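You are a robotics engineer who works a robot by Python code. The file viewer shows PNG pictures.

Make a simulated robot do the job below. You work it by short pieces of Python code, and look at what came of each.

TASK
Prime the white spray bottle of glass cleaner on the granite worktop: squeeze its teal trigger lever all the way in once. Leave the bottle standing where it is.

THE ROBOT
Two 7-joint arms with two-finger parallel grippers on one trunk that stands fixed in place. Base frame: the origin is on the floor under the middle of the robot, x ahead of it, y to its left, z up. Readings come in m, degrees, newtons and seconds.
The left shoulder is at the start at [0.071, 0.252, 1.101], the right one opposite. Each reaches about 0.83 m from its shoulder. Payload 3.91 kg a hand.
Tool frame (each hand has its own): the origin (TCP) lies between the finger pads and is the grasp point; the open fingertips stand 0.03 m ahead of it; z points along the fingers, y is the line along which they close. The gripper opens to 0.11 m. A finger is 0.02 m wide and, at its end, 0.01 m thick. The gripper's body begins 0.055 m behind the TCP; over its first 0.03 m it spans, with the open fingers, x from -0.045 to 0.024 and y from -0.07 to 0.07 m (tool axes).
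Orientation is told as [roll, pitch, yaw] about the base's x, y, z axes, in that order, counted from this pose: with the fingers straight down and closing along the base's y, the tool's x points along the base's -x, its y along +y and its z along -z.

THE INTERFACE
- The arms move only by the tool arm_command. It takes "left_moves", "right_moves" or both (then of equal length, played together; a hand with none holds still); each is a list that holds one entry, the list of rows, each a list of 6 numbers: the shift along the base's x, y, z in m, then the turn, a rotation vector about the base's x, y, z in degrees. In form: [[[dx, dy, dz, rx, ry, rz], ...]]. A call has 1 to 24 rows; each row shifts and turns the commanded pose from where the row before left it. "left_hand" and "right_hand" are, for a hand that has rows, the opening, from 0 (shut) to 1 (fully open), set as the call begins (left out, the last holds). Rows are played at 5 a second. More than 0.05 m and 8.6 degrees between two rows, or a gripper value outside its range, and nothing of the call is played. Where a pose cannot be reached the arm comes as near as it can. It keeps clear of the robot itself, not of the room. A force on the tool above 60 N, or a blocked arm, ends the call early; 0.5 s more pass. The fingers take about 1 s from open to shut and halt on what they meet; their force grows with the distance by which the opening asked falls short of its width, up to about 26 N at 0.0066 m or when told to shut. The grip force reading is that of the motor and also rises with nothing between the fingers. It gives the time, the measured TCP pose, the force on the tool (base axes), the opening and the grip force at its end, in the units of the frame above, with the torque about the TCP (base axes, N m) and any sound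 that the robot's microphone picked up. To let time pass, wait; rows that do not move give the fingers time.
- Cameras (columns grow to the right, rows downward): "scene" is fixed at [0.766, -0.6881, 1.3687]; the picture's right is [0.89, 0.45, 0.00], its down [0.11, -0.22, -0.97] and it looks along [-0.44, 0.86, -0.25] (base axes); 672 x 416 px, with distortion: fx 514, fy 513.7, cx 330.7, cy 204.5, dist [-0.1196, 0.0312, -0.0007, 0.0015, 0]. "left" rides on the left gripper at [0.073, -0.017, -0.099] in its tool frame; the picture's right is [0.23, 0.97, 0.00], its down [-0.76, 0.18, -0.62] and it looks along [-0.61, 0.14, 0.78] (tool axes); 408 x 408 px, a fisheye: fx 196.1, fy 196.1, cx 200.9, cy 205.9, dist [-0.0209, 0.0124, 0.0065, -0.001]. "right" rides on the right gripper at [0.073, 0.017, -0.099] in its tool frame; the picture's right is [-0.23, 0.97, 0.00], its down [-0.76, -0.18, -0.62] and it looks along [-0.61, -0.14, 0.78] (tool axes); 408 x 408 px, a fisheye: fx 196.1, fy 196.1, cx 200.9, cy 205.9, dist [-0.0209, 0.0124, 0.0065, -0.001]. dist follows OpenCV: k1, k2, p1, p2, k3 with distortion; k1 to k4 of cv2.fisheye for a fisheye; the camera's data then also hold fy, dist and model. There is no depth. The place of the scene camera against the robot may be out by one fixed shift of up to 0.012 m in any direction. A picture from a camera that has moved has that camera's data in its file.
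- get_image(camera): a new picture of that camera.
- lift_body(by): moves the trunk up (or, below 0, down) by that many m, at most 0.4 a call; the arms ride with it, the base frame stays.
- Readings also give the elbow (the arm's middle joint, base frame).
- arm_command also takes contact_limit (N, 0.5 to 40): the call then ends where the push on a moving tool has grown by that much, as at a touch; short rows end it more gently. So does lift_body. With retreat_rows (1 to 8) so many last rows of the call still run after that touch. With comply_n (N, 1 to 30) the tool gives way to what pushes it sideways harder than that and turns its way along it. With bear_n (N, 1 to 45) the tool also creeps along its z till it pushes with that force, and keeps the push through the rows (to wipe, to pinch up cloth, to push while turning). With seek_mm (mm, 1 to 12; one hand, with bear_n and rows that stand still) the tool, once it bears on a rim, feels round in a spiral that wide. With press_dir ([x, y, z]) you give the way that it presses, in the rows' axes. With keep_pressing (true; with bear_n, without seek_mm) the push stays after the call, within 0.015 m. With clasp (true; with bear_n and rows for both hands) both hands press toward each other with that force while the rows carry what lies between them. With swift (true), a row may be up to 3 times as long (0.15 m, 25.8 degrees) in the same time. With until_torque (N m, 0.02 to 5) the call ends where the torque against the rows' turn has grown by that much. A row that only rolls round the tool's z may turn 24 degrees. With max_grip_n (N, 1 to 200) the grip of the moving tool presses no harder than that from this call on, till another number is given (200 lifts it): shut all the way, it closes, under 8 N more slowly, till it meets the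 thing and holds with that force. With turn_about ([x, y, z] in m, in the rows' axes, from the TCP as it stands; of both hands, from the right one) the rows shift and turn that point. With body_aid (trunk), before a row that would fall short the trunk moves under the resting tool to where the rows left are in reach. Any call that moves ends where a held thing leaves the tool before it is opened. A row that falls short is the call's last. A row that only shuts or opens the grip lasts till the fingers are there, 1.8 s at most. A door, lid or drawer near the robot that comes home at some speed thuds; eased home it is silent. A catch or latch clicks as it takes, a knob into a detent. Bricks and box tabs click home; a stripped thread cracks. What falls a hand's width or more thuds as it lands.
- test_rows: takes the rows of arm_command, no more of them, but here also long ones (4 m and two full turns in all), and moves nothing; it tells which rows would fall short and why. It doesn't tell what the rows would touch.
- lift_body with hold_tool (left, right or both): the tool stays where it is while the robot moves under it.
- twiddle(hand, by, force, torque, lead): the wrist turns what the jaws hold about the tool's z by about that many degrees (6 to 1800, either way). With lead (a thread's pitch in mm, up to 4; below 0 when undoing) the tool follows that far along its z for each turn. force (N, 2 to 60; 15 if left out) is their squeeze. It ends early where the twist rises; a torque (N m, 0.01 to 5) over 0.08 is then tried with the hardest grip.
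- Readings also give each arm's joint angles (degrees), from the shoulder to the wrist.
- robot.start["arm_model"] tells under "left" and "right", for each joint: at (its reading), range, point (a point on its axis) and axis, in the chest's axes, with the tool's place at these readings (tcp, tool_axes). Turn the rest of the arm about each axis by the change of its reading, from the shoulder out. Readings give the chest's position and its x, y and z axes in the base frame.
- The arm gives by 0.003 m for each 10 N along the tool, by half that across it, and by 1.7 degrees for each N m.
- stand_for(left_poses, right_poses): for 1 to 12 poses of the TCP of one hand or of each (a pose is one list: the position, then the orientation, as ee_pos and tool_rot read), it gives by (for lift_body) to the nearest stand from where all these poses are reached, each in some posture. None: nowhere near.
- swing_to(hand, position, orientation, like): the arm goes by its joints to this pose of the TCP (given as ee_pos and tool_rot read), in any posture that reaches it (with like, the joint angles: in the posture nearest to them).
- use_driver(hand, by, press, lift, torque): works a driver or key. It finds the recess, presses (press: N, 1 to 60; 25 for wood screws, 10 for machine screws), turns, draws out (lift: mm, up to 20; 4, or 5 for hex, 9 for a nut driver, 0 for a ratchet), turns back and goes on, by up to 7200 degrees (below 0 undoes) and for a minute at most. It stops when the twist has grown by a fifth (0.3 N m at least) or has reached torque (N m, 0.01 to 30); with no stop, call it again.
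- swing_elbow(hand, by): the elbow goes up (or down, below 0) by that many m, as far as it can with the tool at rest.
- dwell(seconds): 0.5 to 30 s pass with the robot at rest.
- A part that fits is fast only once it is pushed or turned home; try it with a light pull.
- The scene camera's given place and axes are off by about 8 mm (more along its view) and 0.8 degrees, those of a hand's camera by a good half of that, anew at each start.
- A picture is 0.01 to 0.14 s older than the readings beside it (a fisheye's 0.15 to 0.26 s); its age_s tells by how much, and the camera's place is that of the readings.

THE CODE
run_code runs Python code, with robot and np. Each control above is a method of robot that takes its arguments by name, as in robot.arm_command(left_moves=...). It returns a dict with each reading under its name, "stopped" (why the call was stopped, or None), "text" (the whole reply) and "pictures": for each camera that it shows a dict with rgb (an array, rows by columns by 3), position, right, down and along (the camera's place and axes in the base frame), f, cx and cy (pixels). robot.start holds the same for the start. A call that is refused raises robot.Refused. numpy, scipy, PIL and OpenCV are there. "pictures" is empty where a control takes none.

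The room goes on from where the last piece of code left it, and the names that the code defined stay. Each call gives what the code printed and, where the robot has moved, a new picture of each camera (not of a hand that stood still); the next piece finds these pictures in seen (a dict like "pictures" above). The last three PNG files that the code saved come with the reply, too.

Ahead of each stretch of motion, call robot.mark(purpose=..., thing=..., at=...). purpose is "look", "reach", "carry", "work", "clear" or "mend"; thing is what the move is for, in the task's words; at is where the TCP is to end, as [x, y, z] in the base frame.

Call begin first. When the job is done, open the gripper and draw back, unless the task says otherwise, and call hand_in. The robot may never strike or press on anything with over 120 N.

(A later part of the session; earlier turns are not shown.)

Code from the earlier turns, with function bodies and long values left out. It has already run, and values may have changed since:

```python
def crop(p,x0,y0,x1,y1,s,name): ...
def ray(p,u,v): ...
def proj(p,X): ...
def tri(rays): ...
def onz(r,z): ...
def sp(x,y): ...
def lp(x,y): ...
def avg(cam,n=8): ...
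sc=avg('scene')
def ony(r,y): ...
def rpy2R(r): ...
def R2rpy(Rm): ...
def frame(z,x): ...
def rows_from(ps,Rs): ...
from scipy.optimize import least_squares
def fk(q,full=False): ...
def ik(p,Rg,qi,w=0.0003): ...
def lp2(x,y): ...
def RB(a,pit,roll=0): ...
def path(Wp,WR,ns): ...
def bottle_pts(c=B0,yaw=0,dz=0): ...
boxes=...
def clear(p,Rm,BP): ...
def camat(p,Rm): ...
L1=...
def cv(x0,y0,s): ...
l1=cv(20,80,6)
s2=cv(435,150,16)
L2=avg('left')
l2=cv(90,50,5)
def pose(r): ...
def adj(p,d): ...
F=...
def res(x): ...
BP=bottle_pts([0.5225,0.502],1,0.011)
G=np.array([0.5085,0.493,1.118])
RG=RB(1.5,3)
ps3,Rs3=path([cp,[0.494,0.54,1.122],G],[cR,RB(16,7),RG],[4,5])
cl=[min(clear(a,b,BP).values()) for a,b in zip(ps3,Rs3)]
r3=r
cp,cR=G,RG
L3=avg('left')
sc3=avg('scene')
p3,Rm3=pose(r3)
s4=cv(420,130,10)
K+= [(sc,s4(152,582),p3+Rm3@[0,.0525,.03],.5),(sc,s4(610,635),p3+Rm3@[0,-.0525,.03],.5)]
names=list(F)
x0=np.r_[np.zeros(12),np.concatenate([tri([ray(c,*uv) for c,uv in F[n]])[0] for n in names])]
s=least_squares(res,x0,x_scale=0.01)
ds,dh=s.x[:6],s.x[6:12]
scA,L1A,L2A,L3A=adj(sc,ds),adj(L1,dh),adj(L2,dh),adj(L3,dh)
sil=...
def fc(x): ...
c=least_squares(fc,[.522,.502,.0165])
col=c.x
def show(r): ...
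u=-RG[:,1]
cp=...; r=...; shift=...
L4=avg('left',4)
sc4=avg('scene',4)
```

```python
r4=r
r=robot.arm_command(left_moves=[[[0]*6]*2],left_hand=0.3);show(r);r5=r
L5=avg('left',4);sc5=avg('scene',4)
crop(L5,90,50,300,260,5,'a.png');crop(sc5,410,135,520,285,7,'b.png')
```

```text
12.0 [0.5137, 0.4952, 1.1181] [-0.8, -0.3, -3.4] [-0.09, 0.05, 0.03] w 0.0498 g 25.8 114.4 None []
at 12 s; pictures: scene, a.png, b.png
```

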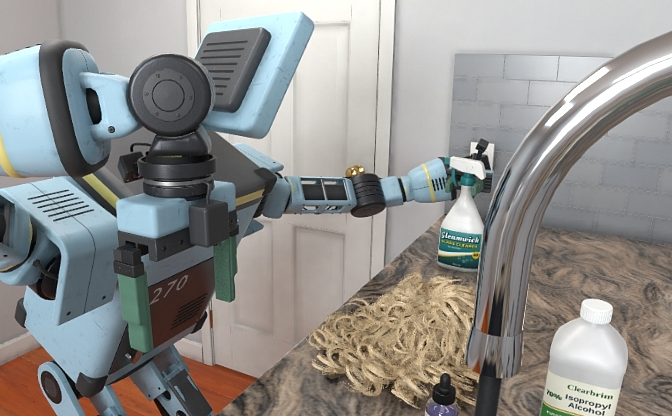

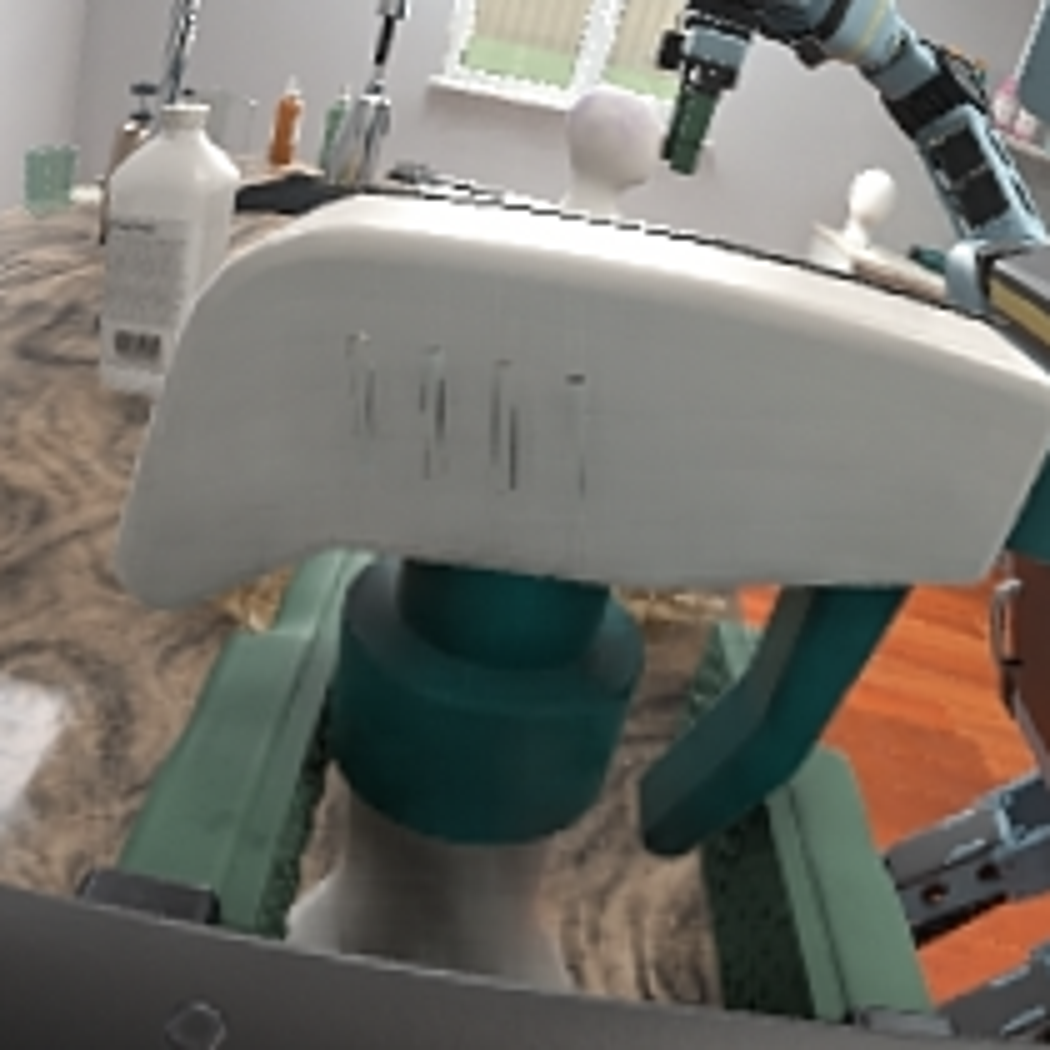

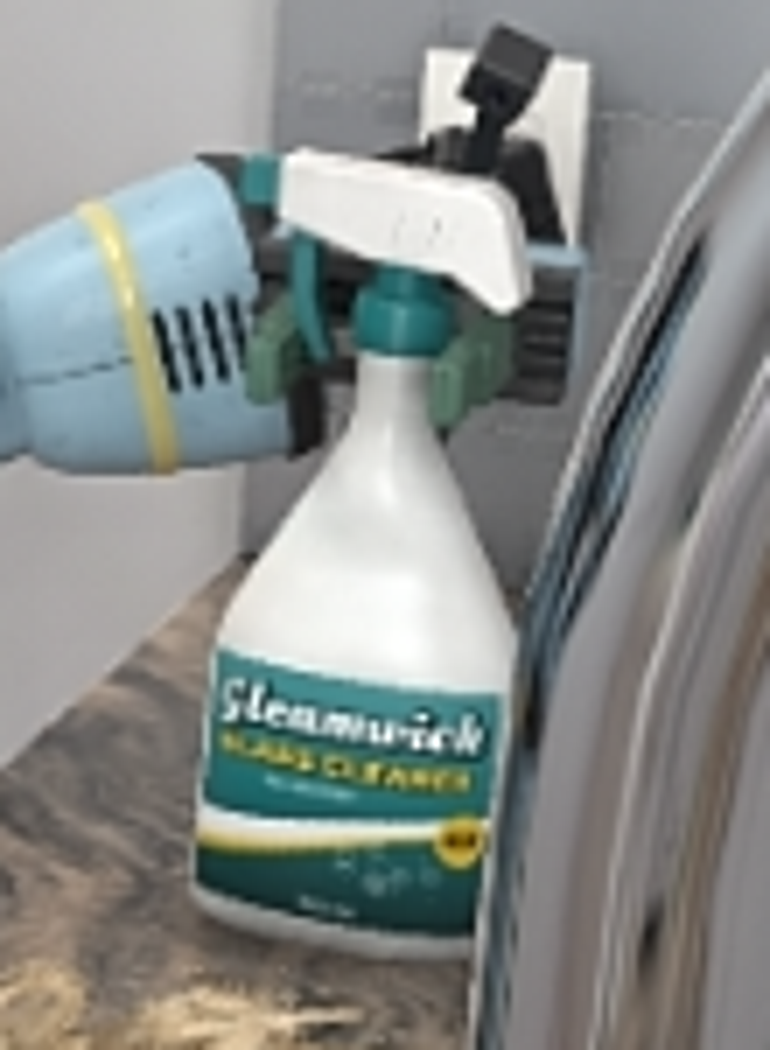

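```python
end=np.array([0.415,0.575,1.145])
robot.mark(purpose='clear',thing='white spray bottle of glass cleaner',at=end.tolist())
st=-u*shift
r=robot.arm_command(left_moves=[[[*map(float,st/2),0,0,0]]*2],left_hand=0.9);cp=cp+st;show(r)
assert r['left_gripper_width']>0.088
ps6,Rs6=path([cp,[0.494,0.54,1.122],[0.457,0.573,1.132],end],[cR,RB(16,7),RB(28,12),RB(33,16)],[4,3,3])
cl=[min(clear(a,b,BP).values()) for a,b in zip(ps6,Rs6)];print(cl)
rw=rows_from(ps6,Rs6);t=robot.test_rows(left_moves=[rw])['text'];print(t)
assert min(cl)>0.009 and t.startswith('every')
r=robot.arm_command(left_moves=[rw]);show(r)
L6=avg('left',4);sc6=avg('scene',8)
crop(L6,70,50,280,260,5,'a.png')
crop(np.hstack([sc['rgb'][135:285,420:500],sc6['rgb'][135:285,420:500]]),0,0,160,150,7,'b.png')
```

```text
13.6 [0.508, 0.4921, 1.1192] [0.9, -1.3, 0.6] [0.0, -0.02, 0.04] w 0.0996 g 0.0 113.1 None []
[0.0108, 0.0115, 0.0124, 0.0133, 0.0162, 0.0243, 0.0353, 0.0451, 0.053, 0.0619, 0.0619]
every row is in reach
16.1 [0.4146, 0.5742, 1.1453] [0.8, -0.7, -0.3] [-0.01, -0.02, 0.02] w 0.0996 g 0.1 82.9 None []
at 16 s; pictures: scene, left, a.png, b.png
```

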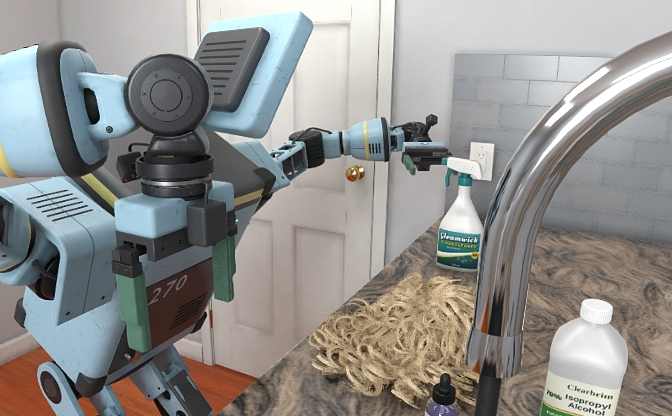

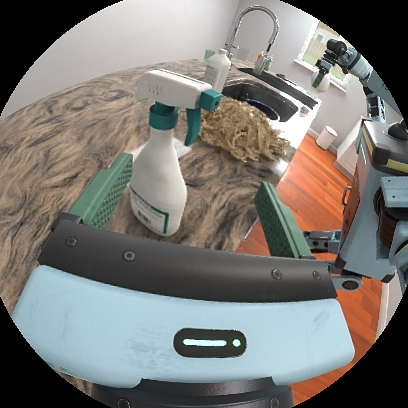

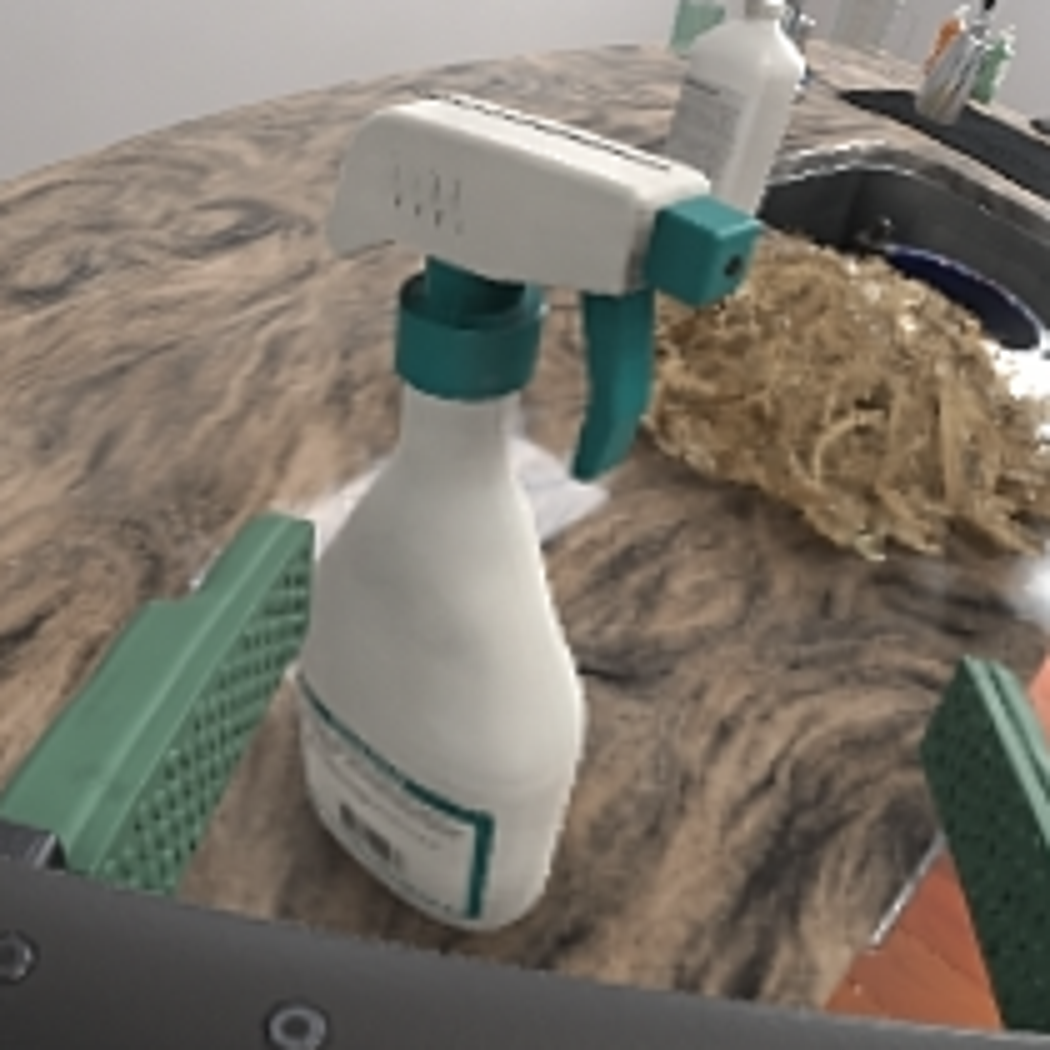

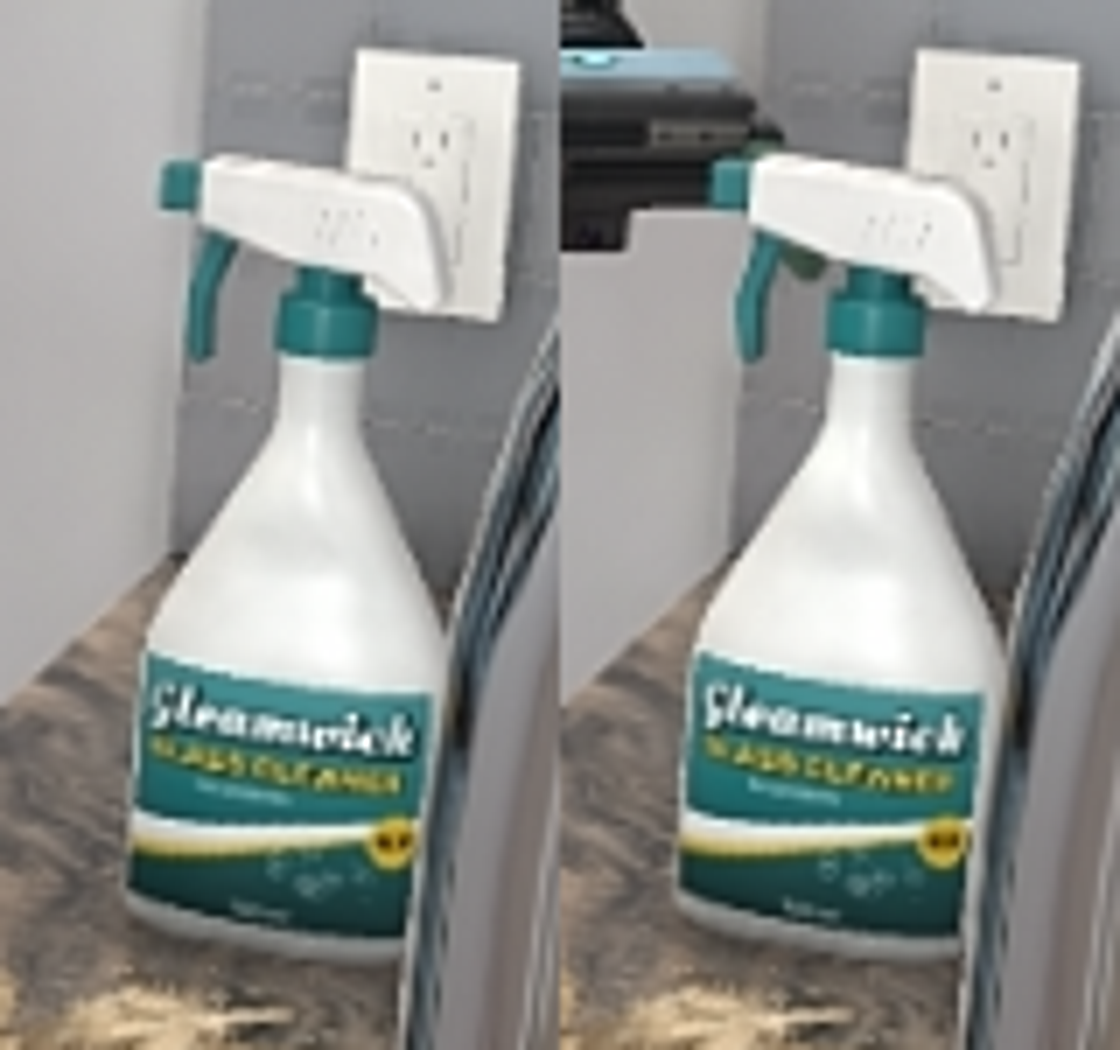

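Request:
hand_in()

```text
Handed in.
```

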